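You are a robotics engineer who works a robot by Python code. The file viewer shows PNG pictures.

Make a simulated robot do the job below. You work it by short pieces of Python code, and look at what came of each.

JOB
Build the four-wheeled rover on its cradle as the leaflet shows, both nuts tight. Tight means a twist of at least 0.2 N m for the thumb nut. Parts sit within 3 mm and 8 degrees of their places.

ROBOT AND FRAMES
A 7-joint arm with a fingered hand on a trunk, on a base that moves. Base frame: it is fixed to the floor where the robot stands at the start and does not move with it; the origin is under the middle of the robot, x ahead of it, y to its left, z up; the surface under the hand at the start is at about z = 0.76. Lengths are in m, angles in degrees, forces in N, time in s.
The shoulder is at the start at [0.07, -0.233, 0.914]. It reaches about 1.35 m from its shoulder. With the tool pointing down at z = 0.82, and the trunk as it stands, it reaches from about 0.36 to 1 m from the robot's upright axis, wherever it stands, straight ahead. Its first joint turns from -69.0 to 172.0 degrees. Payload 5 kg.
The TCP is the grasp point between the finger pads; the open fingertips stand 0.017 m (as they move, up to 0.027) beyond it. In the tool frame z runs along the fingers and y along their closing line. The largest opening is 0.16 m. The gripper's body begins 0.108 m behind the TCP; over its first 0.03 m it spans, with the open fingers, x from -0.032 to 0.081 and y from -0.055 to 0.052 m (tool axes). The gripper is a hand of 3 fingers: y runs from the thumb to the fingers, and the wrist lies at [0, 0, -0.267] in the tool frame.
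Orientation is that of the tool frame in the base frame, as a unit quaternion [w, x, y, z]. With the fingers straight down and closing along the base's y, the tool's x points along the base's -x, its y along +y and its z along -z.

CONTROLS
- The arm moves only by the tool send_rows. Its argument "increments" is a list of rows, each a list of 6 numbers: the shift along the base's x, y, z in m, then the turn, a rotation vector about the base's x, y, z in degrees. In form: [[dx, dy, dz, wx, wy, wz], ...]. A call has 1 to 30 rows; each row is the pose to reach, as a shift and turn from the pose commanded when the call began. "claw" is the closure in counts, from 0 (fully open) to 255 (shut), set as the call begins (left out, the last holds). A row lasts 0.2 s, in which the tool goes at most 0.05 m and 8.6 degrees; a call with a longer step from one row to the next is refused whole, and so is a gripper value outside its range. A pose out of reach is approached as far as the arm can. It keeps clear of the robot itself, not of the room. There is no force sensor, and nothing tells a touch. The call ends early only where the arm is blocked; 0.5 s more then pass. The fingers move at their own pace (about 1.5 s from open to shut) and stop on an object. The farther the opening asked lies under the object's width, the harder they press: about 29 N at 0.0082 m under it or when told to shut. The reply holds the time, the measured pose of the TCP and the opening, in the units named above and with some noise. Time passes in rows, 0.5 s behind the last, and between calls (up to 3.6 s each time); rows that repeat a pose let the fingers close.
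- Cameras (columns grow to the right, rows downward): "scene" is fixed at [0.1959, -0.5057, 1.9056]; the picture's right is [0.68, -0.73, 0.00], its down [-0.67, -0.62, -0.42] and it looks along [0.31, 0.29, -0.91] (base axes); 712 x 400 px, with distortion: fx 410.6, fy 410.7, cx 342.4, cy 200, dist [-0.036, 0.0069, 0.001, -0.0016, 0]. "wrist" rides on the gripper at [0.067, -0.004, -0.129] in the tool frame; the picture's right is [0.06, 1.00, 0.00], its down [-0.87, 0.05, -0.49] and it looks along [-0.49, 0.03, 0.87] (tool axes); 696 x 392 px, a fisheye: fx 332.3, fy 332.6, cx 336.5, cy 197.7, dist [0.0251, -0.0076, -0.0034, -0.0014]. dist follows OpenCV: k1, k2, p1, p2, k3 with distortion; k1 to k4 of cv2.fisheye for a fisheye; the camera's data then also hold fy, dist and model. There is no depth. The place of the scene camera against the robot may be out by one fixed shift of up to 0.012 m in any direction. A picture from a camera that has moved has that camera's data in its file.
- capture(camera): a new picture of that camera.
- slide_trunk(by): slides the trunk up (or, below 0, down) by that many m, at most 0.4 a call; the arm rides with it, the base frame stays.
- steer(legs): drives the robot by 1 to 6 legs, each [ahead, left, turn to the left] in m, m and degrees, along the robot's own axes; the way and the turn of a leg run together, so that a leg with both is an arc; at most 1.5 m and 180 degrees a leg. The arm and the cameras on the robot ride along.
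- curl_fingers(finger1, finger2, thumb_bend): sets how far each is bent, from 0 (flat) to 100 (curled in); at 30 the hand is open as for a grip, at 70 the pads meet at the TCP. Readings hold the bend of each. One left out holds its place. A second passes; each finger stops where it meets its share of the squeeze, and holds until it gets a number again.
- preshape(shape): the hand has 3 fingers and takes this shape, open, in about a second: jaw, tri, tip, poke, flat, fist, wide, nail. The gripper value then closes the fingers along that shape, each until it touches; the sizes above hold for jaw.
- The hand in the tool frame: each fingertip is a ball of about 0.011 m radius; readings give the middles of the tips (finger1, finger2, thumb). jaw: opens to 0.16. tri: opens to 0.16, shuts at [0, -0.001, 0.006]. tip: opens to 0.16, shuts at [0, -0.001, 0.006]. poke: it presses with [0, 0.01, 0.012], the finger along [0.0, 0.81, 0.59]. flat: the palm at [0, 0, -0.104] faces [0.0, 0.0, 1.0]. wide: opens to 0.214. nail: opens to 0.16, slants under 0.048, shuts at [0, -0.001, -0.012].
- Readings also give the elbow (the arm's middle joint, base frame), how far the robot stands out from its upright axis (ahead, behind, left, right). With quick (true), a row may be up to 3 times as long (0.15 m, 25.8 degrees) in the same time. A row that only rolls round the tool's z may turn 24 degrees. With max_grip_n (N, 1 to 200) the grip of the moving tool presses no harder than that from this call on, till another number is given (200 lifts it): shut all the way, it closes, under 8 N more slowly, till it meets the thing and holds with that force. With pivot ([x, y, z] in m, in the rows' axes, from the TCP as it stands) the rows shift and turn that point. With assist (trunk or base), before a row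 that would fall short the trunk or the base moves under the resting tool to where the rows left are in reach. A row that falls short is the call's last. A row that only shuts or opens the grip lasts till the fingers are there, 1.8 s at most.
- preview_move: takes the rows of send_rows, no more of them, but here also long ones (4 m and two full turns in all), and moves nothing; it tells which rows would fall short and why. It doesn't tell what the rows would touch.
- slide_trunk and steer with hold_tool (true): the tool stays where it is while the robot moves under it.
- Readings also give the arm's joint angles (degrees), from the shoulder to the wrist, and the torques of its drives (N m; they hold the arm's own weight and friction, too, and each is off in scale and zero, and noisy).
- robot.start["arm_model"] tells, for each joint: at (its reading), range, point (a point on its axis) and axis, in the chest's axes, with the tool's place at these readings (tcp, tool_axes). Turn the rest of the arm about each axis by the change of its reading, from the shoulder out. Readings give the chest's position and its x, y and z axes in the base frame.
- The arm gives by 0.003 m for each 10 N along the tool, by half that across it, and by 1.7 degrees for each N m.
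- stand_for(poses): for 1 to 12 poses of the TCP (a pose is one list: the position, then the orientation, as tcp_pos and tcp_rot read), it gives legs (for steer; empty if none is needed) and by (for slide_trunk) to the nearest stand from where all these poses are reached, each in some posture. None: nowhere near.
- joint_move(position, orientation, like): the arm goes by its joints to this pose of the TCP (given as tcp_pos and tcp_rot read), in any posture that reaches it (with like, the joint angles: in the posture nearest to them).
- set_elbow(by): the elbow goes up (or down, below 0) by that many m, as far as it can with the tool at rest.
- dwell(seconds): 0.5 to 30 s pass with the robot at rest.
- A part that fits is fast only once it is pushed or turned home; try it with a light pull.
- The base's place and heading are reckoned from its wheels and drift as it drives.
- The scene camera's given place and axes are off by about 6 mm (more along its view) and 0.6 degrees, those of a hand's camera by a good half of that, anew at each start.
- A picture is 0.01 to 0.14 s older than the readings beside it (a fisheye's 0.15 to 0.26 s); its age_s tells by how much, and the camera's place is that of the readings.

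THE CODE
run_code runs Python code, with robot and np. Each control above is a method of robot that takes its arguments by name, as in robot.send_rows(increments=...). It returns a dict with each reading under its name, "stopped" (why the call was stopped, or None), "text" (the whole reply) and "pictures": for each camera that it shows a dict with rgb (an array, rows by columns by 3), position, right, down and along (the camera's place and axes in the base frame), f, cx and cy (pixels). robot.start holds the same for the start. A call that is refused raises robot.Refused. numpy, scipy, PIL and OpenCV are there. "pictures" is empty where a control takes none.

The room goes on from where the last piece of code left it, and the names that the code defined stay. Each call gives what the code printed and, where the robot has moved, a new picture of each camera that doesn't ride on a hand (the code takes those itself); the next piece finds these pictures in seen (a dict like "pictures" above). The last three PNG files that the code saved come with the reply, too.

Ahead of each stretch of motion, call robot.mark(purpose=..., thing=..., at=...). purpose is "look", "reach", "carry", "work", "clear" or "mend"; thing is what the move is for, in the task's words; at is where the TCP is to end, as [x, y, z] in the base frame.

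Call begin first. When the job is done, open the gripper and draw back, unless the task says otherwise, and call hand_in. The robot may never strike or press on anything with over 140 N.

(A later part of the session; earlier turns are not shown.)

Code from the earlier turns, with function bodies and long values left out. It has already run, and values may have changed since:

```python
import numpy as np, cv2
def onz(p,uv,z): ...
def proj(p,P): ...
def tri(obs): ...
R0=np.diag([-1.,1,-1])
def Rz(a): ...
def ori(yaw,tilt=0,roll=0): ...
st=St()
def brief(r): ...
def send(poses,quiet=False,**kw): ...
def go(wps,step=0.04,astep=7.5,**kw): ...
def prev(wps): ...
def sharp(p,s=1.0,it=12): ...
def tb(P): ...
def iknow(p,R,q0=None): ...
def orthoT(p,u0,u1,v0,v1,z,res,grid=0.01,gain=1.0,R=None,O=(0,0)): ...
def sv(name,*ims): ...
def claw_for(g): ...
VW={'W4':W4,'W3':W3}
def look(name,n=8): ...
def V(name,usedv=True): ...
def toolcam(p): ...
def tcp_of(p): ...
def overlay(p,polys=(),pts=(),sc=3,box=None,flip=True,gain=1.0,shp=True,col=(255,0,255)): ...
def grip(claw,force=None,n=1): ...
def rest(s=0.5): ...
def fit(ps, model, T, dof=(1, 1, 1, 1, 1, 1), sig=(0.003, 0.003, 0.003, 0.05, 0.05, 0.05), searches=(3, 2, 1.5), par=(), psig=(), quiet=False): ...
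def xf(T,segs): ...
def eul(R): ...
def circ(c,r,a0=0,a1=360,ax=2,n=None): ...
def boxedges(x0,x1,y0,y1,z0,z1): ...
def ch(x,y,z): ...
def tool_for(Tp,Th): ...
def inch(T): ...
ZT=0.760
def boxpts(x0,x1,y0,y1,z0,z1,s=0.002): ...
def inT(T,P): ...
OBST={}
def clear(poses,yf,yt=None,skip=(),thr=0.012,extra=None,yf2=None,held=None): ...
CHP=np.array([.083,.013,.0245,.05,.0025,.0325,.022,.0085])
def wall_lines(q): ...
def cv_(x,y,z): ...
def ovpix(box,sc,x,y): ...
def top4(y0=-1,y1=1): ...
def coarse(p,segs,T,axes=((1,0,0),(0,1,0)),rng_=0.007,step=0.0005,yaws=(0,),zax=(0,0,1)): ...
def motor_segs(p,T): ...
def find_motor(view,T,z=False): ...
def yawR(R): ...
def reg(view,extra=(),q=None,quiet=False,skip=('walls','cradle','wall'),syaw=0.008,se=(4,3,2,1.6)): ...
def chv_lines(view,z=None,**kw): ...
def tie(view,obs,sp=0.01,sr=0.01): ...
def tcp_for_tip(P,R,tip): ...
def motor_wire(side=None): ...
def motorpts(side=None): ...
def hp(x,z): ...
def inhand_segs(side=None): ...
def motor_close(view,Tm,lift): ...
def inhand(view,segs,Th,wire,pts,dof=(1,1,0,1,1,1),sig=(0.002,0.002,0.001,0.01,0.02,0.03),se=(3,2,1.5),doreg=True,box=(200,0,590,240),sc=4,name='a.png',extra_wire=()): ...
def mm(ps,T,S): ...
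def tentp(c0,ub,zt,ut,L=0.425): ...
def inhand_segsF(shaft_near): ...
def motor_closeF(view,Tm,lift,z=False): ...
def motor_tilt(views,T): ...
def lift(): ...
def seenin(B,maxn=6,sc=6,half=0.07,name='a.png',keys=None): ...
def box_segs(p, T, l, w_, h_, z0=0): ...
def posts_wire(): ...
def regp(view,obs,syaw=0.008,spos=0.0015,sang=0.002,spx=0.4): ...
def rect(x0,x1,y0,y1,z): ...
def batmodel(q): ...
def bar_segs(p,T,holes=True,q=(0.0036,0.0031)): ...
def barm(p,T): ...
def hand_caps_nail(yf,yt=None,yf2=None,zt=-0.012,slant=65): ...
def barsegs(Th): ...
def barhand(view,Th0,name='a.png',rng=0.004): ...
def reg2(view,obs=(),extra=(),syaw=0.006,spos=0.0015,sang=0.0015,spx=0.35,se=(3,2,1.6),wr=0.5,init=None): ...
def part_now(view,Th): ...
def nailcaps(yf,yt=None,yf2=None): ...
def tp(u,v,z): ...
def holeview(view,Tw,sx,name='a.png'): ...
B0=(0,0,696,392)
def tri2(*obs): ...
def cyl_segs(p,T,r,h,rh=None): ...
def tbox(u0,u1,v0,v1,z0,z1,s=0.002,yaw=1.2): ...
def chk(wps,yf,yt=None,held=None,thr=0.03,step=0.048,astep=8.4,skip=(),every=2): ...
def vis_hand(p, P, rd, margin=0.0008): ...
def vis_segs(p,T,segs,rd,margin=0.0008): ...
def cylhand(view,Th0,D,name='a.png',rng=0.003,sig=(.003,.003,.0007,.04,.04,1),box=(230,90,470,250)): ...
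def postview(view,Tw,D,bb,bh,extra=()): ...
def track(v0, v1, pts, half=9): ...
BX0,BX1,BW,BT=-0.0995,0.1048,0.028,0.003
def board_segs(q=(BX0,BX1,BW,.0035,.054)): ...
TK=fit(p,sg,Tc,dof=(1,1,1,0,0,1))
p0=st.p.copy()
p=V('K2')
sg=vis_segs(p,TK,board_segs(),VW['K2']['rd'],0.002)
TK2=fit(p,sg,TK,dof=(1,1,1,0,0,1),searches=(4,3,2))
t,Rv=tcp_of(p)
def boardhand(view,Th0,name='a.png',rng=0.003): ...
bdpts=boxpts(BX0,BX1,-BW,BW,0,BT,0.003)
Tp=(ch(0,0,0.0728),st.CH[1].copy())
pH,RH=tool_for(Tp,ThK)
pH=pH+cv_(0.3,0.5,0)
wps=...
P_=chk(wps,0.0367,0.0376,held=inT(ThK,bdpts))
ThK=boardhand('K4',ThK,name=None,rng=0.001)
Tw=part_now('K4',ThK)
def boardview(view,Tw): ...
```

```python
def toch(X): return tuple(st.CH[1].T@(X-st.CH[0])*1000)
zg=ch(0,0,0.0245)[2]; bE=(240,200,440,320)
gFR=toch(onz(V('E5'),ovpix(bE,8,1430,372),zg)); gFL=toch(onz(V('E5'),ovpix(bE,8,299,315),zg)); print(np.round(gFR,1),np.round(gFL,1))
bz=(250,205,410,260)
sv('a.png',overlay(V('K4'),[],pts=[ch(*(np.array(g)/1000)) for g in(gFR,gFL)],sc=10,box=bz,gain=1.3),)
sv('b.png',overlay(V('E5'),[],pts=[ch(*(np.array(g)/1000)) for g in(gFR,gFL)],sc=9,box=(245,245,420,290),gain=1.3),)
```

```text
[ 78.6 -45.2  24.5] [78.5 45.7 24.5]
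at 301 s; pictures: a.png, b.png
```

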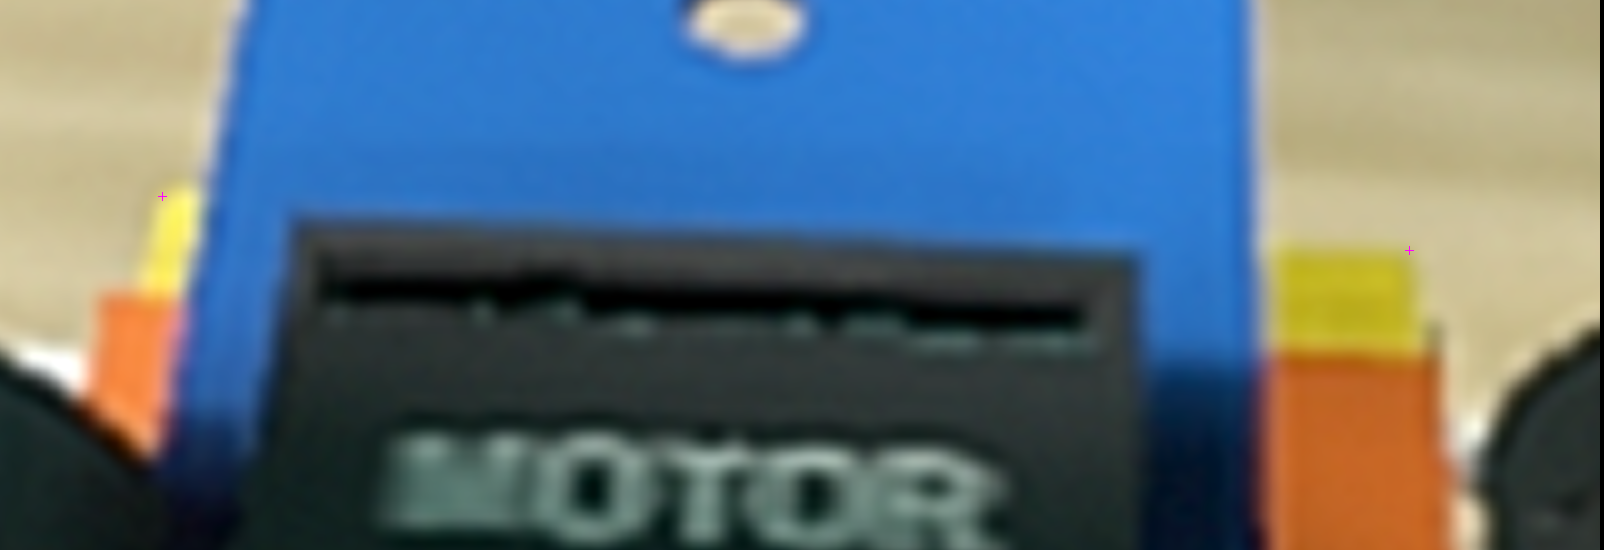

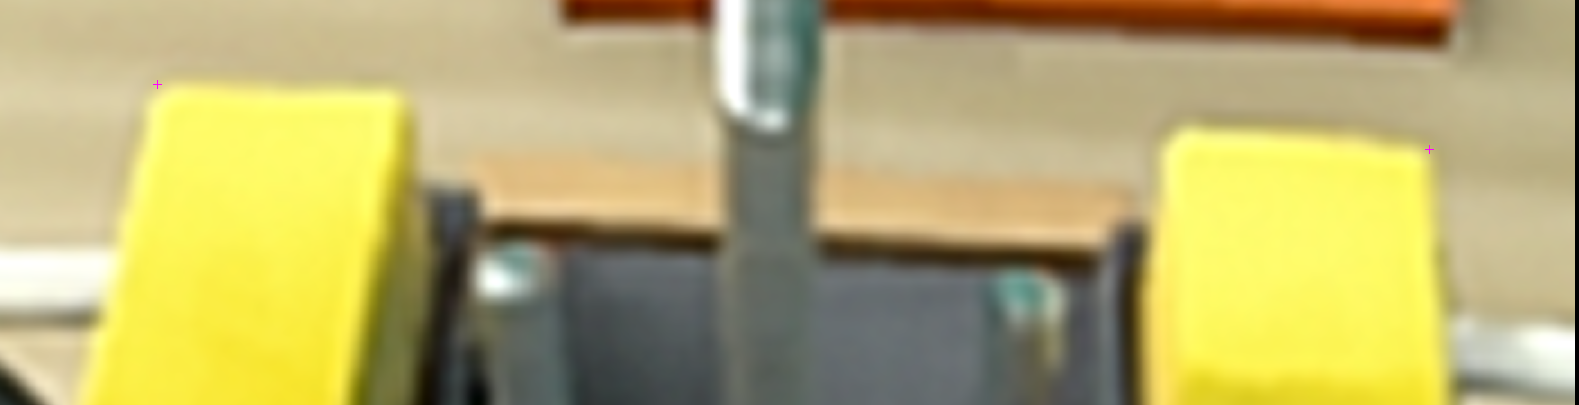

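```python
regp('K4',[('studN',ovpix(bx0,12,174,208)),(gFL,ovpix(bz,10,163,186)),(gFR,ovpix(bz,10,1413,254))]); Tw=part_now('K4',ThK)
d,e=inch(Tw); print([np.round(toch(Tw[0]+Tw[1]@[s*.054,0,0]),1) for s in(-1,1)])
p0=st.p.copy(); Rn=Rz(-e[2]*0.8)@st.R
go([(p0+cv_(-d[0]*0.8,-d[1]*0.8,-2.0),Rn,0.002)]); rest(); look('K5')
regp('K5',track('K4','K5',[gFR,gFL,(-68,-60,14),(-68,60,14),(-14,-57,8)],half=6)); Tw=part_now('K5',ThK)
boardview('K5',Tw)
```

```text
regp K4 res [0.1, 0.1, 0.1, -0.5, -0.2, 0.3] dv [ 0.7  0.  -0.9] [-0.06  0.01  0.02  0.27]
 part in chassis (array([ 0.2,  1.2, 72.1]), array([0.12, 0.07, 0.01]))
[array([-53.8,   1.2,  72.1]), array([54.2,  1.2, 72. ])]
t 301.5 tcp [0.3552, -0.0373, 0.8768] err mm [ 0.  -0.8 -0.6] deg [-0.1  0.3 -0.4] gap 0.0519 stopped None
 tracked 5 of 5
 regp K5 res [-0.3, 0.5, 0.9, -0.5, 0.1, -0.4, -0.5, 0.7, -0.2, -0.2] dv [-0.4  0.9 -0.4] [-0.05 -0.06  0.04  0.55]
 part in chassis (array([-0.2,  0.6, 69.6]), array([0.22, 0.08, 0.23]))
at 302 s; pictures: scene, a.png, b.png
```

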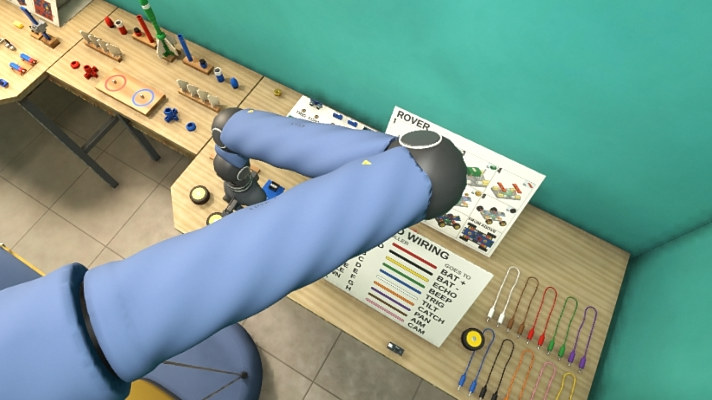

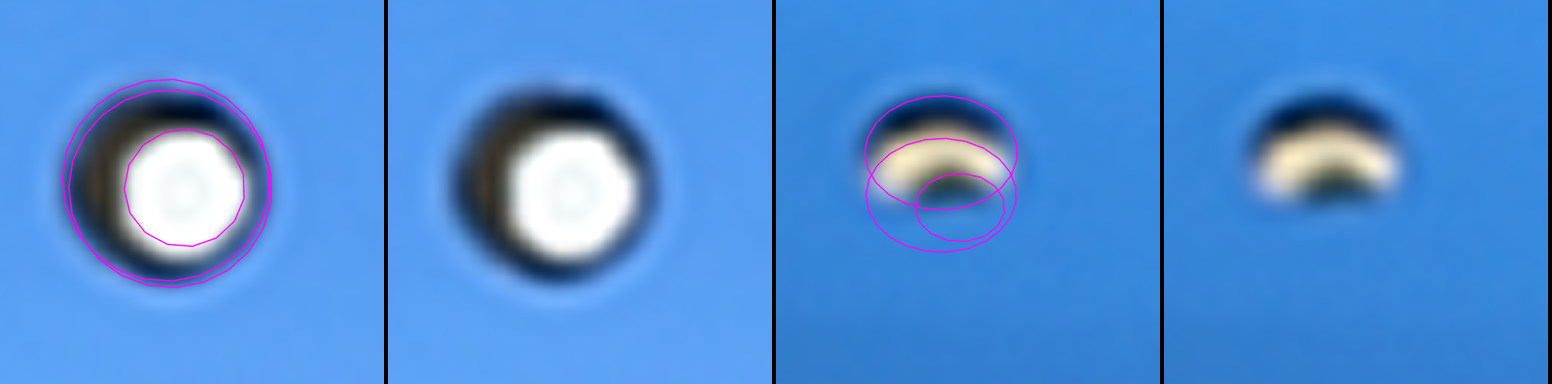

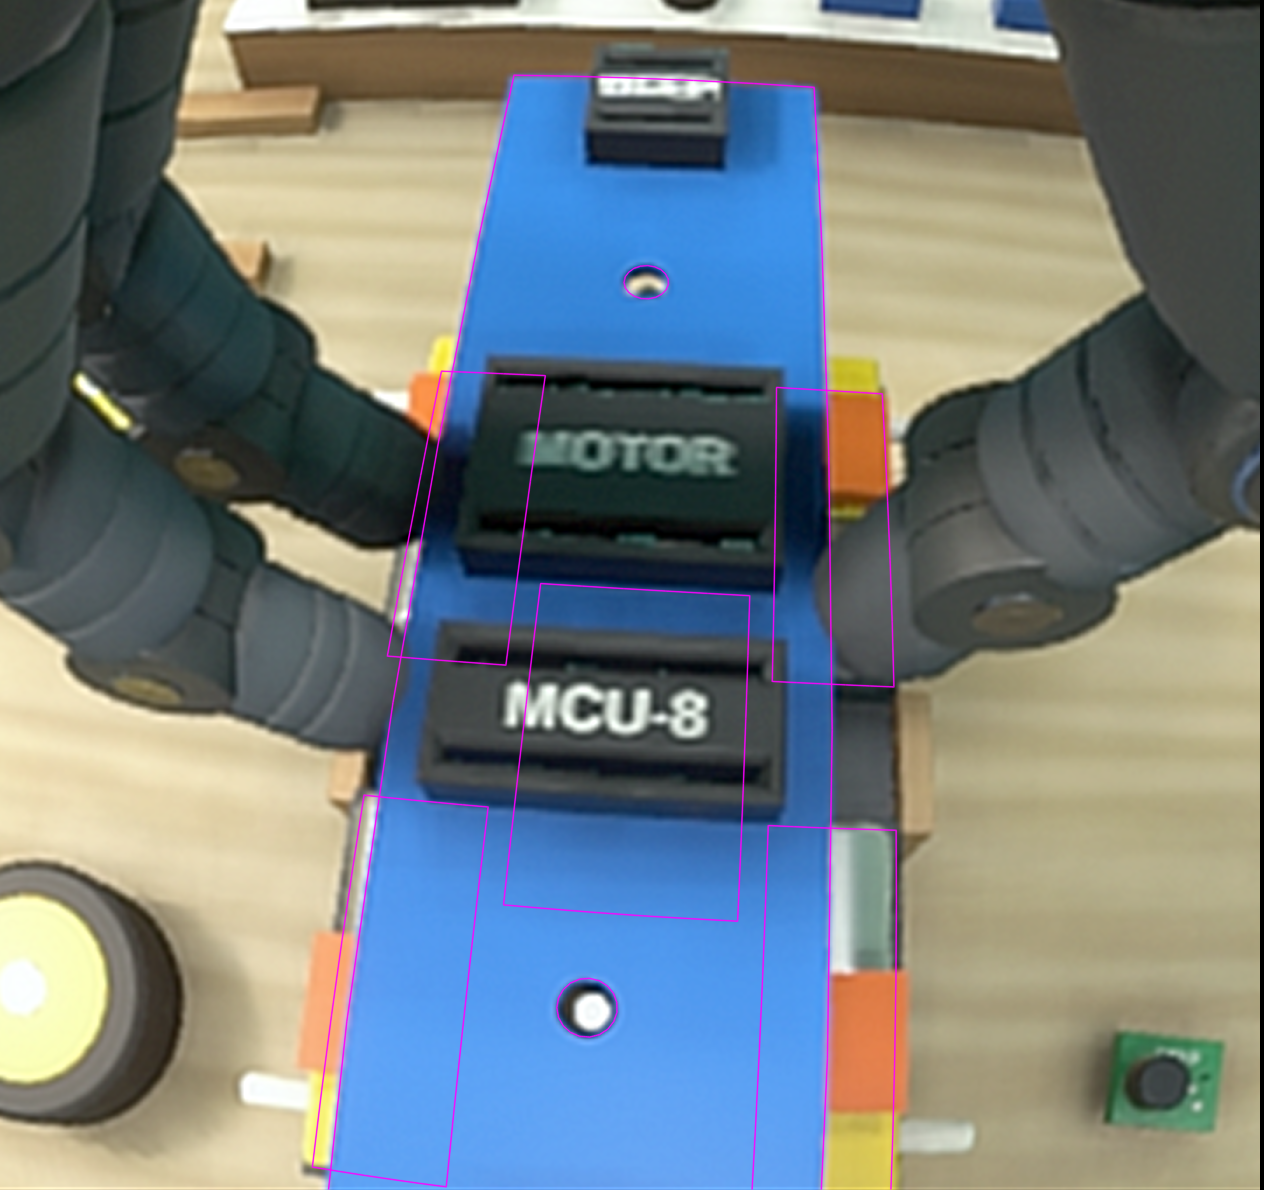

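```python
p0=st.p.copy()
go([(p0+cv_(-0.1,-0.4,-1),None,0.002),(p0+cv_(-0.1,-0.4,-7.5),None,0.0017)]); rest(); look('K6')
ThK6=boardhand('K6',ThK,rng=0.001)
```

```text
t 303.3 tcp [0.3558, -0.0397, 0.8694] err mm [ 0.6 -2.7 -0.5] deg [-0.1  0.3 -0.4] gap 0.0519 stopped None
 view 0 n 364 / 485 med|e| 0.2 per edge [-0.2, 0.1, -0.0, 0.1, -0.1, -0.0, None, 0.2, -0.1]
 sd [0.09 0.02 0.08 3.8  0.97 0.3 ] par []
 in hand [1.5 0.4 5.8] [0.28 0.43 0.18]
at 304 s; pictures: scene, a.png
```

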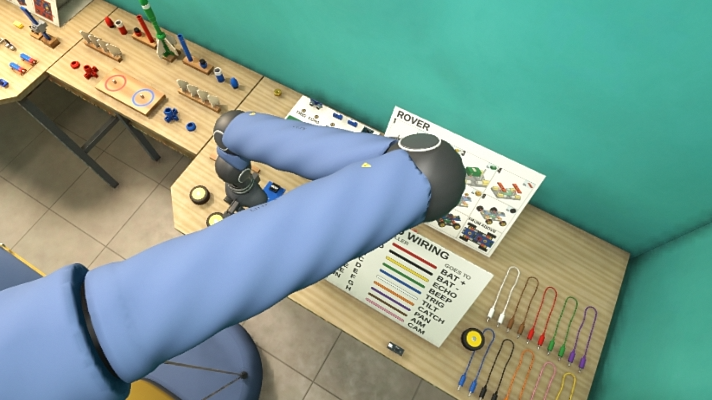

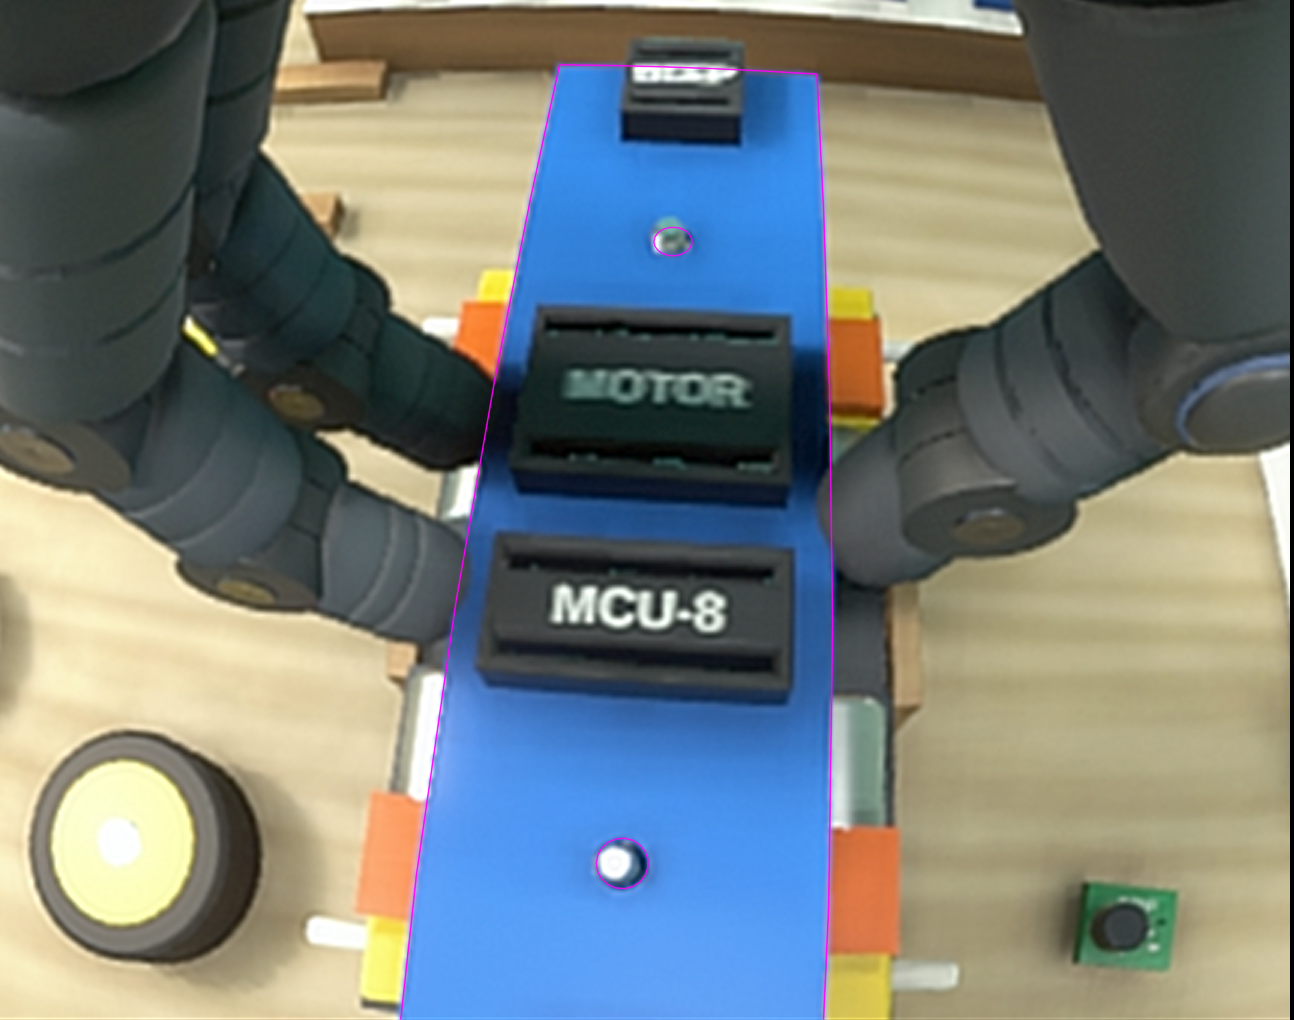

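```python
p0=st.p.copy()
go([(p0+cv_(0,0.7,-6),None,0.003),(p0+cv_(0,0.7,-10),None,0.002)]); rest(); look('K7'); brief(st.last)
ThK7=boardhand('K7',ThK,name=None,rng=0.001); part_now('K7',ThK7)
robot.mark(purpose="clear",thing="blue board",at=list(st.p+[0,0,0.05]))
grip(claw_for(0.07),force=20); rest(); look('K8')
ThK8=boardhand('K8',ThK7,rng=0.001); Tw=part_now('K8',ThK8)
```

```text
t 305.1 tcp [0.3558, -0.0361, 0.8616] err mm [0.8 0.2 1.7] deg [-0.1  0.3 -0.3] gap 0.0518 stopped None
t 305.6 tcp [0.3558, -0.0361, 0.8616] err mm [0.8 0.2 1.7] deg [ 0.   0.3 -0.3] gap 0.0518 stopped None
 view 0 n 360 / 485 med|e| 0.16 per edge [-0.1, 0.1, -0.0, 0.1, -0.3, -0.0, None, -0.1, 0.2]
 sd [0.08 0.02 0.08 3.73 0.93 0.3 ] par []
 in hand [1.6 0.3 5.2] [0.21 0.32 0.19]
 part in chassis (array([-0.9, -1.5, 54.5]), array([-0.04,  0.04, -0.27]))
t 306.9 tcp [0.3552, -0.0373, 0.8605] err mm [ 0.2 -1.   0.6] deg [-0.1  0.3 -0.4] gap 0.0691 stopped None
   tips [[0.0149, 0.0453, 0.0057], [-0.0153, 0.0462, 0.0061], [0.0001, -0.0465, 0.005]] bend [53.0, 52.0, 53.0]
 view 0 n 421 / 548 med|e| 0.15 per edge [0.0, -0.0, 0.0, None, -0.2, 0.2]
 sd [0.08 0.02 0.07 3.71 0.91 0.29] par []
 in hand [1.2 0.  4. ] [-0.08  0.39  0.17]
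 part in chassis (array([ 0.2, -1.3, 54.8]), array([ 0.25,  0.13, -0.34]))
at 307 s; pictures: scene, a.png
```

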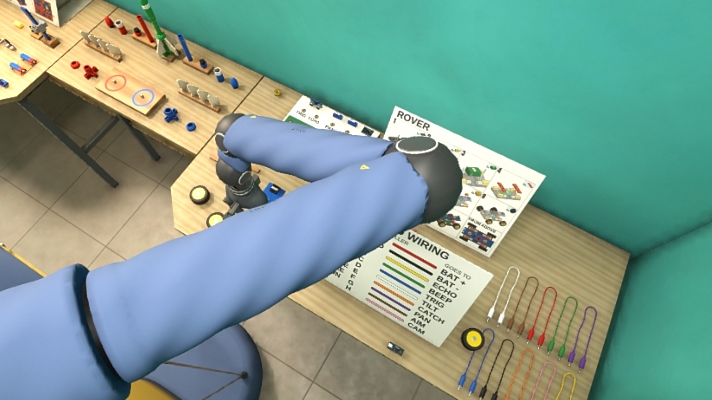

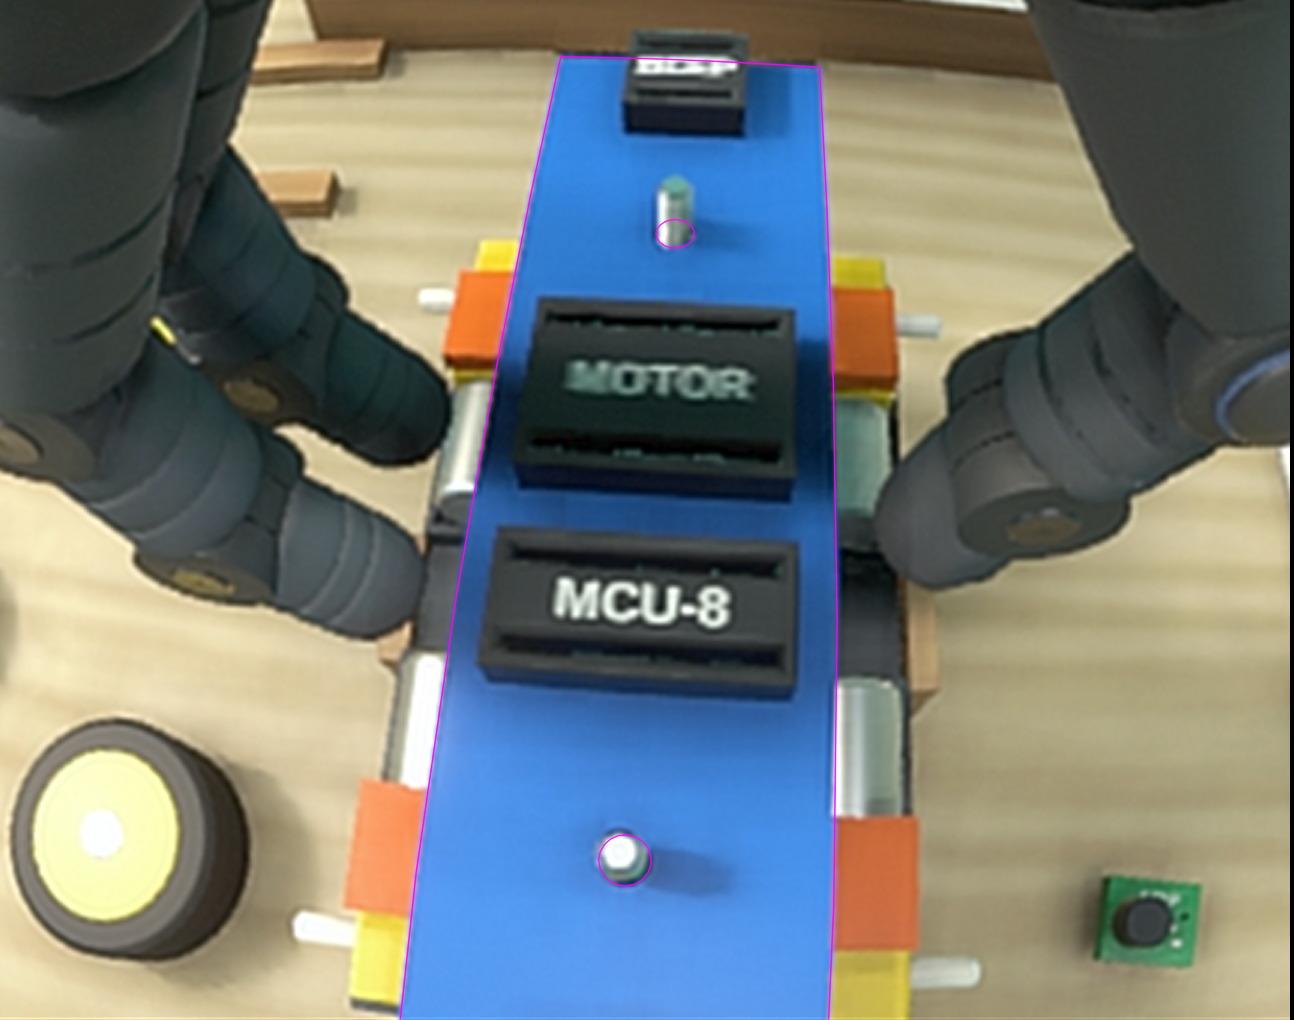

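```python
N1=tri2(('E1',737,384),('I0',314,822),('I1',205,796),('F6',93,293))
seenin(N1-[0,0,0.006],4,half=0.022,keys=['E2','E4','E1','I2'])
seenin(N1-[0,0,0.006],4,half=0.022,keys=['B5','F5','F6','I1'],name='b.png')
seenin(tp(0.559,-0.428,0.766),4,half=0.022,name='c.png')
```

```text
[0.7731 0.1452 0.776 ] [[-1.4, 1.5], [-0.5, -1.3], [1.1, -0.3], [-0.2, -0.7]]
[('E2', np.float64(0.21), [379.0, 278.0]), ('I2', np.float64(0.23), [638.0, 51.0]), ('E4', np.float64(0.23), [373.0, 246.0]), ('E1', np.float64(0.26), [373.0, 222.0])]
[('I1', np.float64(0.25), [602.0, 44.0]), ('F5', np.float64(0.44), [631.0, 329.0]), ('F6', np.float64(0.45), [652.0, 260.0]), ('B5', np.float64(0.51), [25.0, 290.0])]
[('D7g', np.float64(0.22), [605.0, 72.0]), ('D7', np.float64(0.22), [605.0, 71.0]), ('D6', np.float64(0.24), [578.0, 60.0]), ('D3', np.float64(0.24), [49.0, 150.0]), ('D8', np.float64(0.24), [569.0, 58.0]), ('D7h', np.float64(0.24), [569.0, 59.0]), ('D2', np.float64(0.26), [74.0, 134.0]), ('D1', np.float64(0.27), [82.0, 132.0]), ('D3h', np.float64(0.27), [97.0, 127.0]), ('D5', np.float64(0.3), [348.0, 88.0]), ('A2c', np.float64(0.32), [457.0, 368.0]), ('A2', np.float64(0.32), [457.0, 369.0]), ('A2d', np.float64(0.33), [457.0, 368.0]), ('A2b', np.float64(0.33), [457.0, 368.0])]
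at 307 s; pictures: a.png, b.png, c.png
```

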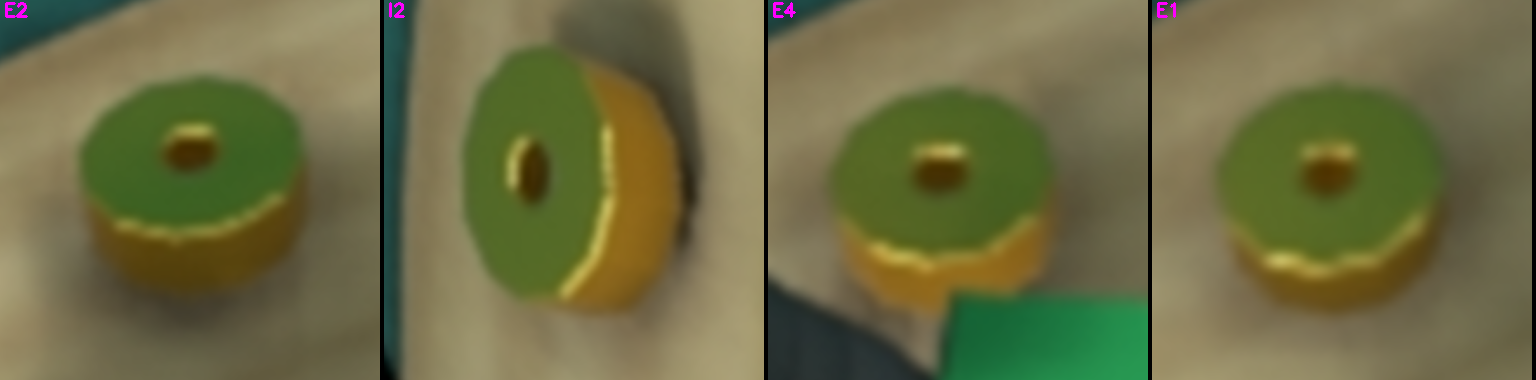

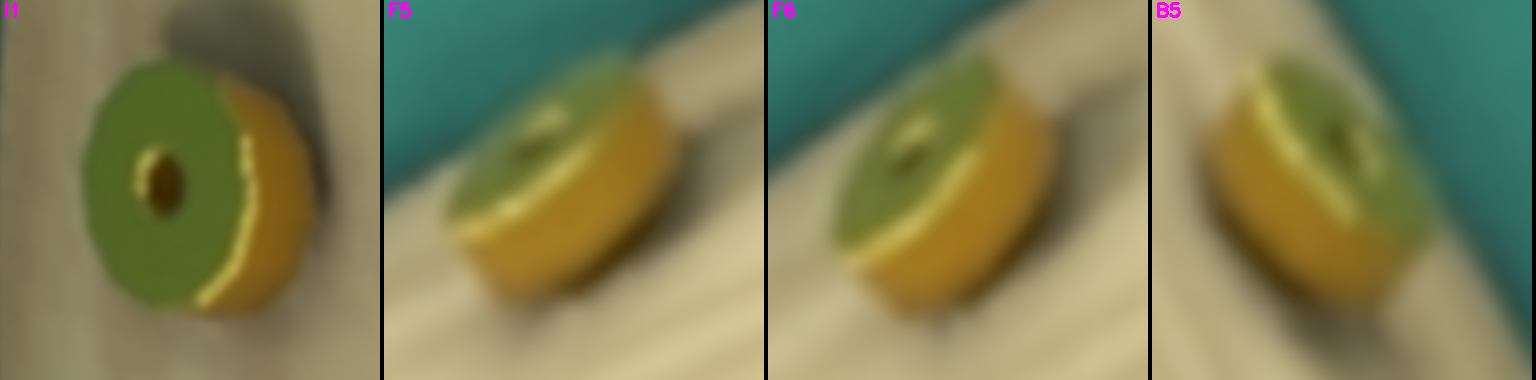

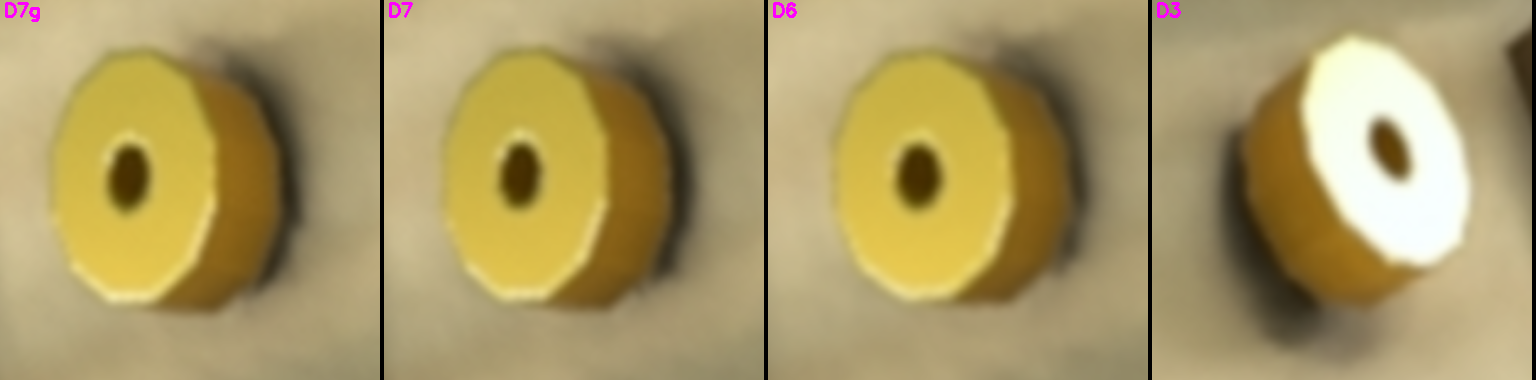

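```python
def nutfit(keys,X0):
    ps=[V(k) for k in keys]; T0=(np.r_[X0[:2],ZT+0.005],np.eye(3)); tops=[]
    for k,p in zip(keys,ps):
        Tc=coarse(p,cyl_segs(p,T0,.0128,.010,.003),T0,rng_=0.006)
        T_,q=fit(p,lambda i,q:cyl_segs(p,Tc,q[0],q[1],q[2]),Tc,dof=(1,1,0,0,0,0),par=(.0128,.010,.003),psig=(.001,.003,.001),quiet=True)
        u=proj(p,T_[0]+[0,0,q[1]]); tops.append((p,u)); print(k,np.round(q*1000,1),np.round(tb(T_[0]),4))
    X,res=tri(tops); print(np.round(tb(X),4),[r.tolist() for r in res]); return X
N1=nutfit(['E1','E2','E4','I0','I1','I2','F5','F6'],N1)
N2=nutfit(['W1','D1','D3','D5','D6','D7'],tp(0.559,-0.428,0))
# sockets, from the board in K2/K8
pK=toolcam(VW['K8']); T8=ThK8
def sock_segs(p,T,x0,x1,hw,h):
    return [s for s in box_segs(p,(T[0]+T[1]@[(x0+x1)/2,0,0],T[1]),x1-x0,2*hw,h,BT)],(x0+x1)/2
SOCK={}
for nm,q0 in dict(mot=(0.0,0.032,0.0215,0.0085),mcu=(-0.031,-0.010,0.0215,0.0085),beep=(0.080,0.103,0.0112,0.0085)).items():
    def m(i,q):
        p=pK; S_,xc=sock_segs(p,T8,*q0); S2=[]
        for s in S_:
            s=np.array(s); s2=s.copy()
            s2[:,0]=np.where(s[:,0]>0,q[1],q[0]); s2[:,1]=np.sign(s[:,1])*q[2]; s2[:,2]=np.where(s[:,2]>BT+1e-5,BT+q[3],BT); S2.append(s2)
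        return S2
    _,q=fit(pK,m,T8,dof=(0,0,0,0,0,0),par=q0,psig=(.002,)*4,searches=(4,3,2),quiet=True); SOCK[nm]=q; print(nm,np.round(q*1000,1))
Wl=[]
for q in SOCK.values(): Wl+=boxedges(q[0],q[1],-q[2],q[2],BT,BT+q[3])
sv('a.png',overlay(pK,xf(T8,Wl),sc=5,box=(260,90,430,340),gain=2.0))
```

```text
E1 [13.   8.7  2.7] [0.7731 0.1465 0.765 ]
E2 [12.9  8.9  2.7] [0.7742 0.144  0.765 ]
E4 [12.6  9.8  2.7] [0.7726 0.1472 0.765 ]
I0 [12.9  9.3  2.8] [0.7739 0.1447 0.765 ]
I1 [12.6  9.8  2.8] [0.7724 0.1454 0.765 ]
I2 [12.5 10.5  2.9] [0.7739 0.1446 0.765 ]
F5 [13.  11.6  3.6] [0.7709 0.1435 0.765 ]
F6 [12.3 10.4  0.4] [0.7765 0.1484 0.765 ]
[0.7724 0.1456 0.776 ] [[-1.2, 1.7], [1.3, -0.4], [-2.0, 1.9], [-0.2, -1.1], [1.2, 0.0], [-0.8, -1.7], [0.6, -0.3], [-0.7, -1.0]]
W1 [12.8  0.5  3. ] [ 0.5615 -0.4257  0.765 ]
D1 [12.5 10.2  3. ] [ 0.5586 -0.4267  0.765 ]
D3 [12.4 10.3  3.1] [ 0.559  -0.4294  0.765 ]
D5 [12.8  0.7  3.1] [ 0.5569 -0.4291  0.765 ]
D6 [12.8  9.5  3.1] [ 0.559  -0.4298  0.765 ]
D7 [12.9  9.8  2.9] [ 0.559  -0.4286  0.765 ]
[ 0.5591 -0.4287  0.7751] [[-0.6, -0.3], [1.6, -1.0], [-0.5, -0.1], [-0.2, 0.4], [1.8, -0.3], [0.3, 0.2]]
mot [ 0.7 31.7 20.9  8.4]
mcu [-30.6  -9.7  21.5   8.8]
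beep [ 80.2 103.   12.    8.2]
at 307 s; pictures: a.png
```

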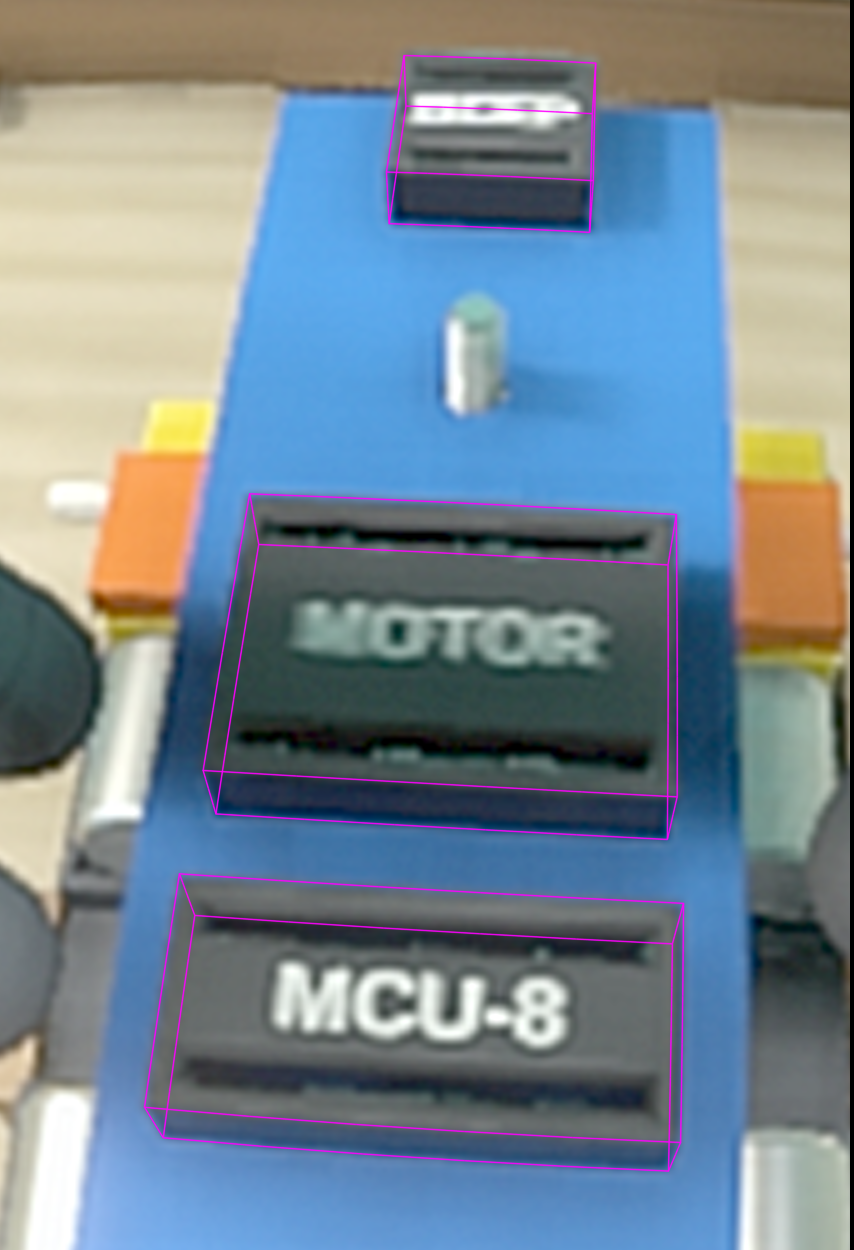

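```python
for k,pts in (('I0',[(250,820),(253,680)]),('I1',[(147,820),(155,640)]),('E1',[(680,333),(850,246)])):
    print(k,[np.round(tb(onz(V(k),ovpix(B0,2.3,*xy),ZT)),4).tolist() for xy in pts])
print(np.array([tb(x) for x in OBST['wall'][::40]]).min(0),np.array([tb(x) for x in OBST['wall'][::40]]).max(0))
ZB=0.0557
TBd=(ch(0,0,ZB-BT),st.CH[1].copy())
SOCK['sens']=np.array([-0.092,-0.084,0.011,0.0085])
OBST['pcb']=inT(TBd,boxpts(BX0,BX1,-BW,BW,0,BT,0.002))
OBST['sock']=inT(TBd,np.concatenate([boxpts(q[0],q[1],-q[2],q[2],BT,BT+0.0085,0.0015) for q in SOCK.values()]))
N1b=tp(0.773,0.1455,ZT)
for tl in(0,4,6,8,12):
    R_=ori(12.6,tl); p_=N1b+[0,0,0.0125]-R_@[0,0.0035,0.0055]; print(tl,iknow(p_,R_),end=''); clear([(p_,R_)],0.029,thr=0.05); prev([(p_+[0,0,0.05],R_),(p_,R_)])
```

```text
I0 [[0.8177, 0.1446, 0.76], [0.8206, 0.0883, 0.76]]
I1 [[0.8155, 0.1539, 0.76], [0.82, 0.093, 0.76]]
E1 [[0.8156, 0.1486, 0.76], [0.8163, 0.0706, 0.76]]
[ 0.815 -0.9    0.76 ] [0.816 0.5   1.26 ]
0 (array([  71.,  -18., -147.,   14.,  -13.,   58.,   97.]), np.False_, np.float64(-0.02))  clear: {'testboard': (29.6, 'thprox', 0), 'wall': (-12.8, 'wrist', 0), 'table': (1.5, 'f1tip', 0)} of 1
would fall short: row 1, 2 (row 1: joint 3 at its end (1 is at the shoulder); short by 0.023 m and 0.0 degrees; the last pose is in reach with the trunk moved by -0.05 m; with assist the robot looks for a place from which the rows are in reach)
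fingertips at the last pose, as now bent (base frame): [[0.706, 0.33, 0.772], [0.735, 0.338, 0.772], [0.741, 0.245, 0.772]]
4 (array([  69.,  -20., -147.,   13.,  -29.,   49.,   82.]), np.False_, np.float64(0.01))  clear: {'testboard': (29.5, 'thprox', 0), 'wall': (6.1, 'wrist', 0), 'table': (0.5, 'f1tip', 0)} of 1
would fall short: row 2 (row 2: joint 3 at its end (1 is at the shoulder); short by 0.051 m and 0.0 degrees; another posture of the arm reaches the last pose; with assist the robot looks for a place from which the rows are in reach)
fingertips at the last pose, as now bent (base frame): [[0.706, 0.33, 0.771], [0.735, 0.338, 0.773], [0.74, 0.245, 0.772]]
6 (array([  68.,  -20., -147.,   13.,  -35.,   43.,   74.]), np.False_, np.float64(0.02))  clear: {'testboard': (29.3, 'thprox', 0), 'wall': (15.5, 'wrist', 0), 'table': (-0.1, 'f1tip', 0)} of 1
would fall short: row 2 (row 2: joint 3 at its end (1 is at the shoulder); short by 0.03 m and 0.0 degrees; another posture of the arm reaches the last pose; with assist the robot looks for a place from which the rows are in reach)
fingertips at the last pose, as now bent (base frame): [[0.706, 0.33, 0.77], [0.735, 0.338, 0.773], [0.74, 0.245, 0.772]]
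8 (array([  68.,  -20., -147.,   13.,  -41.,   35.,   66.]), np.False_, np.float64(0.021))  clear: {'testboard': (29.1, 'thprox', 0), 'wall': (17.5, 'f2tip', 0), 'table': (-0.6, 'f1tip', 0)} of 1
would fall short: row 2 (row 2: joint 3 at its end (1 is at the shoulder); short by 0.008 m and 0.0 degrees; another posture of the arm reaches the last pose; with assist the robot looks for a place from which the rows are in reach)
fingertips at the last pose, as now bent (base frame): [[0.706, 0.33, 0.77], [0.735, 0.338, 0.774], [0.74, 0.245, 0.772]]
12 (array([  68.,  -15., -125.,   17.,  -51.,   10.,   47.]), np.True_, np.float64(0.03))  clear: {'testboard': (28.6, 'thprox', 0), 'wall': (17.8, 'f2tip', 0), 'table': (-1.6, 'f1tip', 0)} of 1
every row is in reach
fingertips at the last pose, as now bent (base frame): [[0.707, 0.33, 0.769], [0.735, 0.338, 0.775], [0.74, 0.245, 0.772]]
at 307 s; pictures: scene
```

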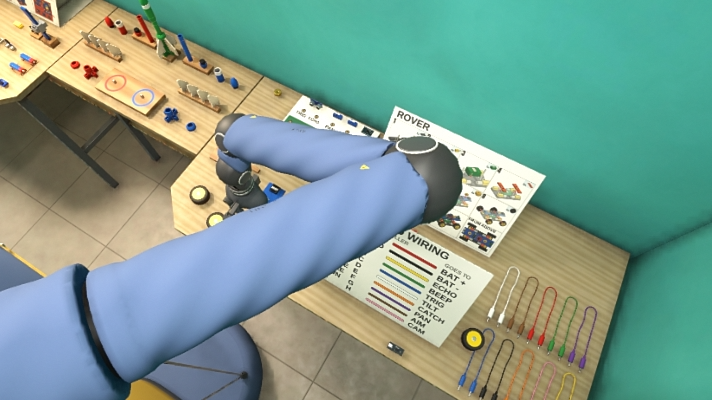

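```python
sv('a.png',orthoT(sharp(V('D5'),0.9,8),0.48,0.62,-0.55,-0.31,0.775,0.00016,gain=1.3))
seenin(tp(0.555,-0.358,0.775),4,half=0.045,name='b.png',keys=['D5','D4','D6','F5','G1','W1','D7','D1'])
seenin(tp(0.545,-0.496,0.772),4,half=0.04,name='c.png',keys=['D5','D6','D7','D3','F6','D1'])
```

```text
[('D7', np.float64(0.26), [675.0, 38.0]), ('D6', np.float64(0.28), [647.0, 27.0]), ('D5', np.float64(0.3), [270.0, 101.0]), ('F5', np.float64(0.31), [80.0, 305.0]), ('D1', np.float64(0.32), [24.0, 151.0]), ('W1', np.float64(0.39), [479.0, 36.0]), ('G1', np.float64(0.43), [449.0, 334.0])]
[('D7', np.float64(0.18), [513.0, 92.0]), ('D3', np.float64(0.2), [128.0, 166.0]), ('D6', np.float64(0.2), [493.0, 80.0]), ('D1', np.float64(0.23), [157.0, 145.0]), ('D5', np.float64(0.31), [424.0, 101.0]), ('F6', np.float64(0.45), [68.0, 317.0])]
at 307 s; pictures: a.png, b.png, c.png
```

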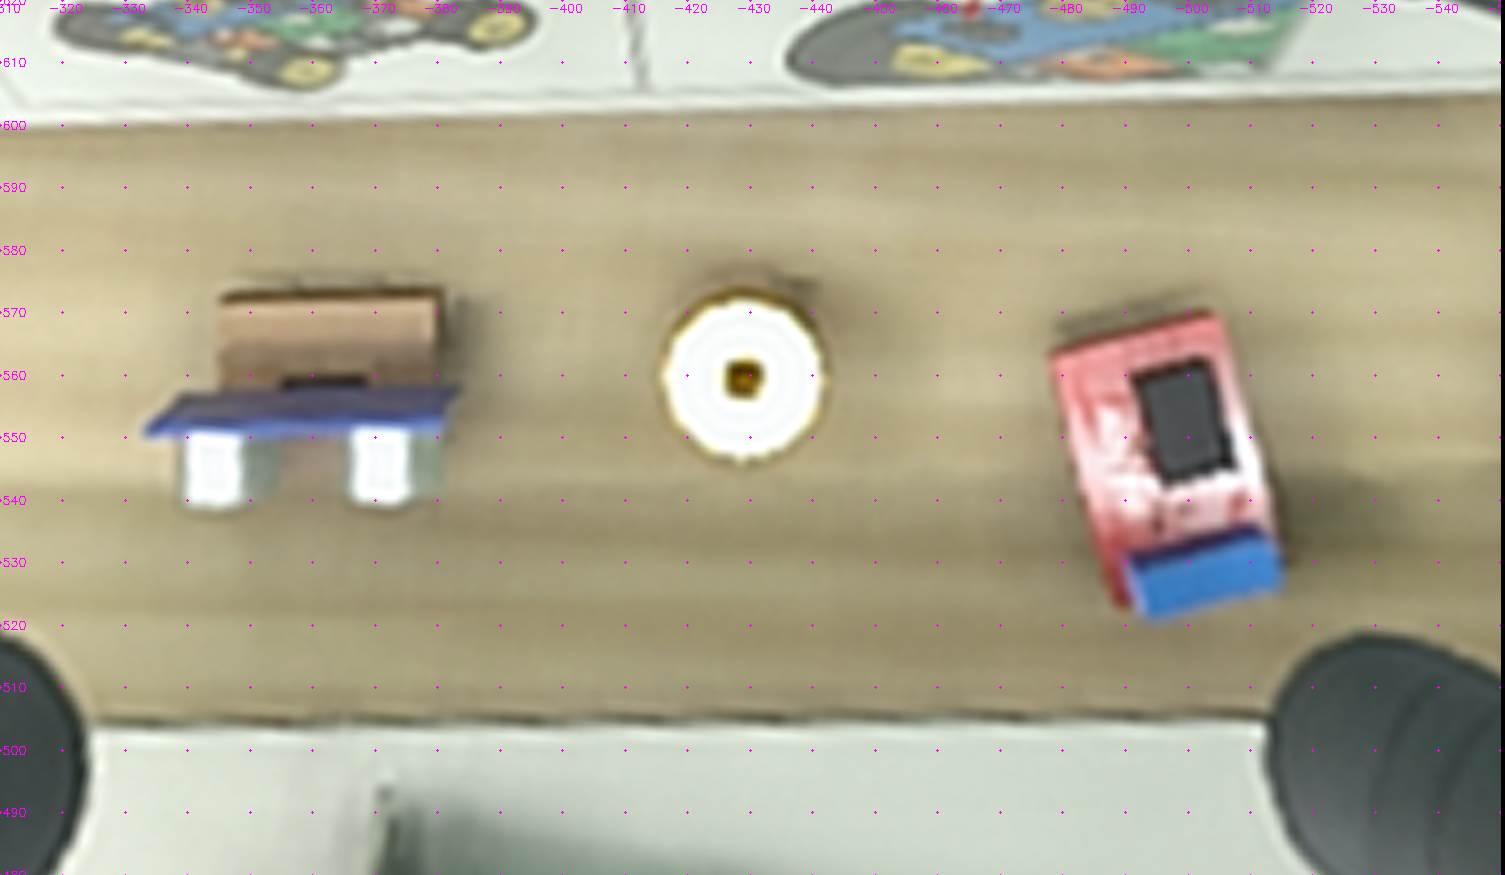

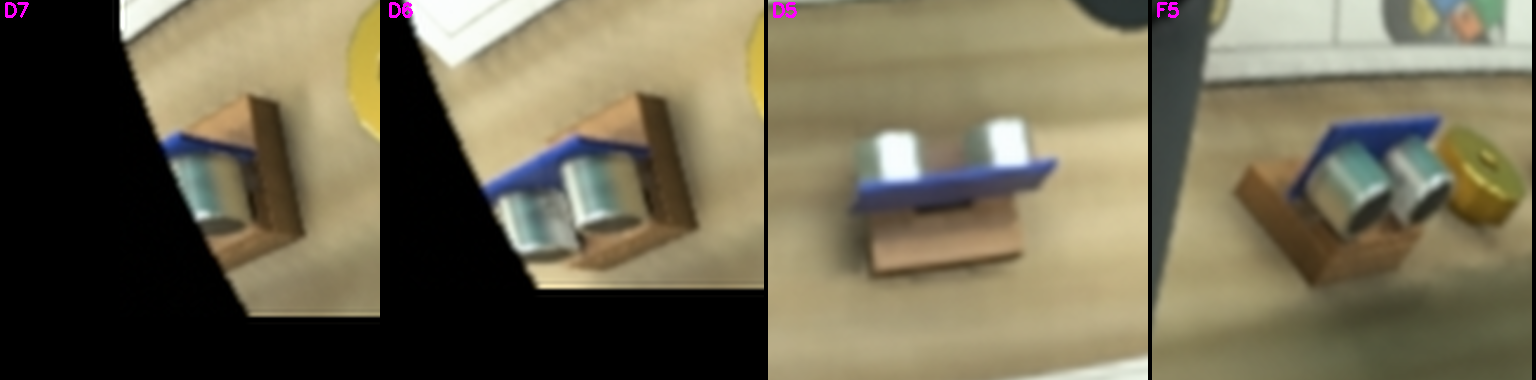

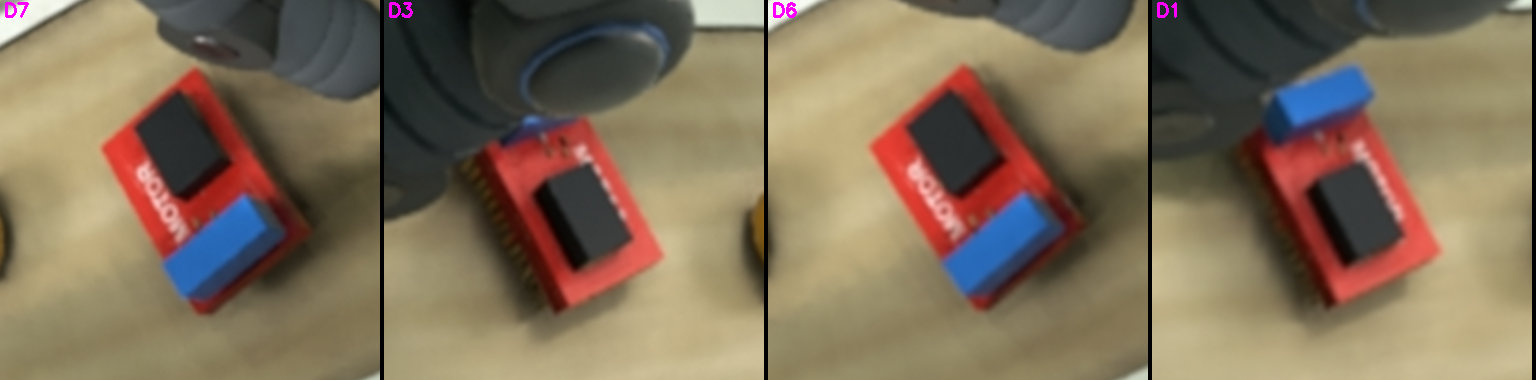

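```python
OBST['sensor']=np.r_[tbox(0.54,0.574,-0.381,-0.345,ZT,0.773),tbox(0.54,0.558,-0.385,-0.338,0.773,0.797)]
OBST['red']=tbox(0.521,0.571,-0.516,-0.477,ZT,0.784)
N2b=tp(0.5591,-0.4287,ZT)
for yw in(90,102,115,130,145,160,192,225,250,282):
    R_=ori(yw); p_=N2b+[0,0,0.0185]-R_@[0,0.0035,0]; print(yw,iknow(p_,R_),end=''); clear([(p_,R_)],0.029,thr=0.03,skip=('table',))
```

```text
90 (array([  68.,   47., -105.,   77.,  -56.,   -7.,  -48.]), np.True_, np.float64(0.047))  clear: {'card': (18.6, 'f1tip', 0), 'leaflet': (3.6, 'thprox', 0), 'red': (28.4, 'f1tip', 0), 'sensor': (13.5, 'f2tip', 0)} of 1
102 (array([  68.,   47., -106.,   77.,  -56.,   -7.,  -60.]), np.True_, np.float64(0.048))  clear: {'card': (20.4, 'f1tip', 0), 'leaflet': (2.2, 'thprox', 0), 'red': (21.8, 'f1mid', 0), 'sensor': (19.2, 'f2tip', 0)} of 1
115 (array([  69.,   47., -106.,   77.,  -56.,   -7.,  -73.]), np.True_, np.float64(0.048))  clear: {'card': (18.6, 'f2tip', 0), 'leaflet': (3.5, 'thprox', 0), 'red': (13.1, 'f1mid', 0), 'sensor': (25.8, 'f2tip', 0)} of 1
130 (array([  69.,   47., -107.,   77.,  -56.,   -7.,  -87.]), np.True_, np.float64(0.047))  clear: {'card': (17.9, 'f2tip', 0), 'leaflet': (7.4, 'thtip', 0), 'red': (4.9, 'f1mid', 0), 'sensor': (23.5, 'thtip', 0)} of 1
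145 (array([  69.,   47., -107.,   77.,  -55.,   -7., -102.]), np.True_, np.float64(0.047))  clear: {'card': (19.0, 'f2tip', 0), 'leaflet': (11.5, 'thtip', 0), 'red': (-0.7, 'f1mid', 0), 'sensor': (14.8, 'thtip', 0)} of 1
160 (array([  70.,   47., -109.,   77.,  -55.,   -6., -116.]), np.True_, np.float64(0.046))  clear: {'card': (21.8, 'f2tip', 0), 'leaflet': (17.5, 'thtip', 0), 'red': (-3.3, 'f1mid', 0), 'sensor': (7.4, 'thtip', 0)} of 1
192 (array([  73.,   46., -115.,   78.,  -52.,   -4., -146.]), np.True_, np.float64(0.044))  clear: {'leaflet': (21.1, 'f1tip', 0), 'red': (-2.3, 'f2mid', 0), 'sensor': (-12.5, 'thmid', 0)} of 1
225 (array([ 50.,  48., -73.,  75., -69., -21., 167.]), np.True_, np.float64(0.042))  clear: {'card': (28.6, 'thprox', 0), 'leaflet': (10.7, 'f1tip', 0), 'red': (-3.3, 'f2mid', 0), 'sensor': (-4.7, 'thmid', 0)} of 1
250 (array([ 59.,  49., -90.,  76., -63., -14., 147.]), np.True_, np.float64(0.041))  clear: {'card': (19.5, 'thtip', 0), 'leaflet': (4.5, 'f1mid', 0), 'red': (9.4, 'f2tip', 0), 'sensor': (13.7, 'thmid', 0)} of 1
282 (array([ 65.,  49., -99.,  77., -59., -10., 118.]), np.True_, np.float64(0.041))  clear: {'card': (14.8, 'thtip', 0), 'leaflet': (5.6, 'f1mid', 0), 'red': (25.5, 'f2tip', 0), 'sensor': (23.8, 'f1tip', 0)} of 1
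at 307 s; pictures: none, as the robot has not moved
```

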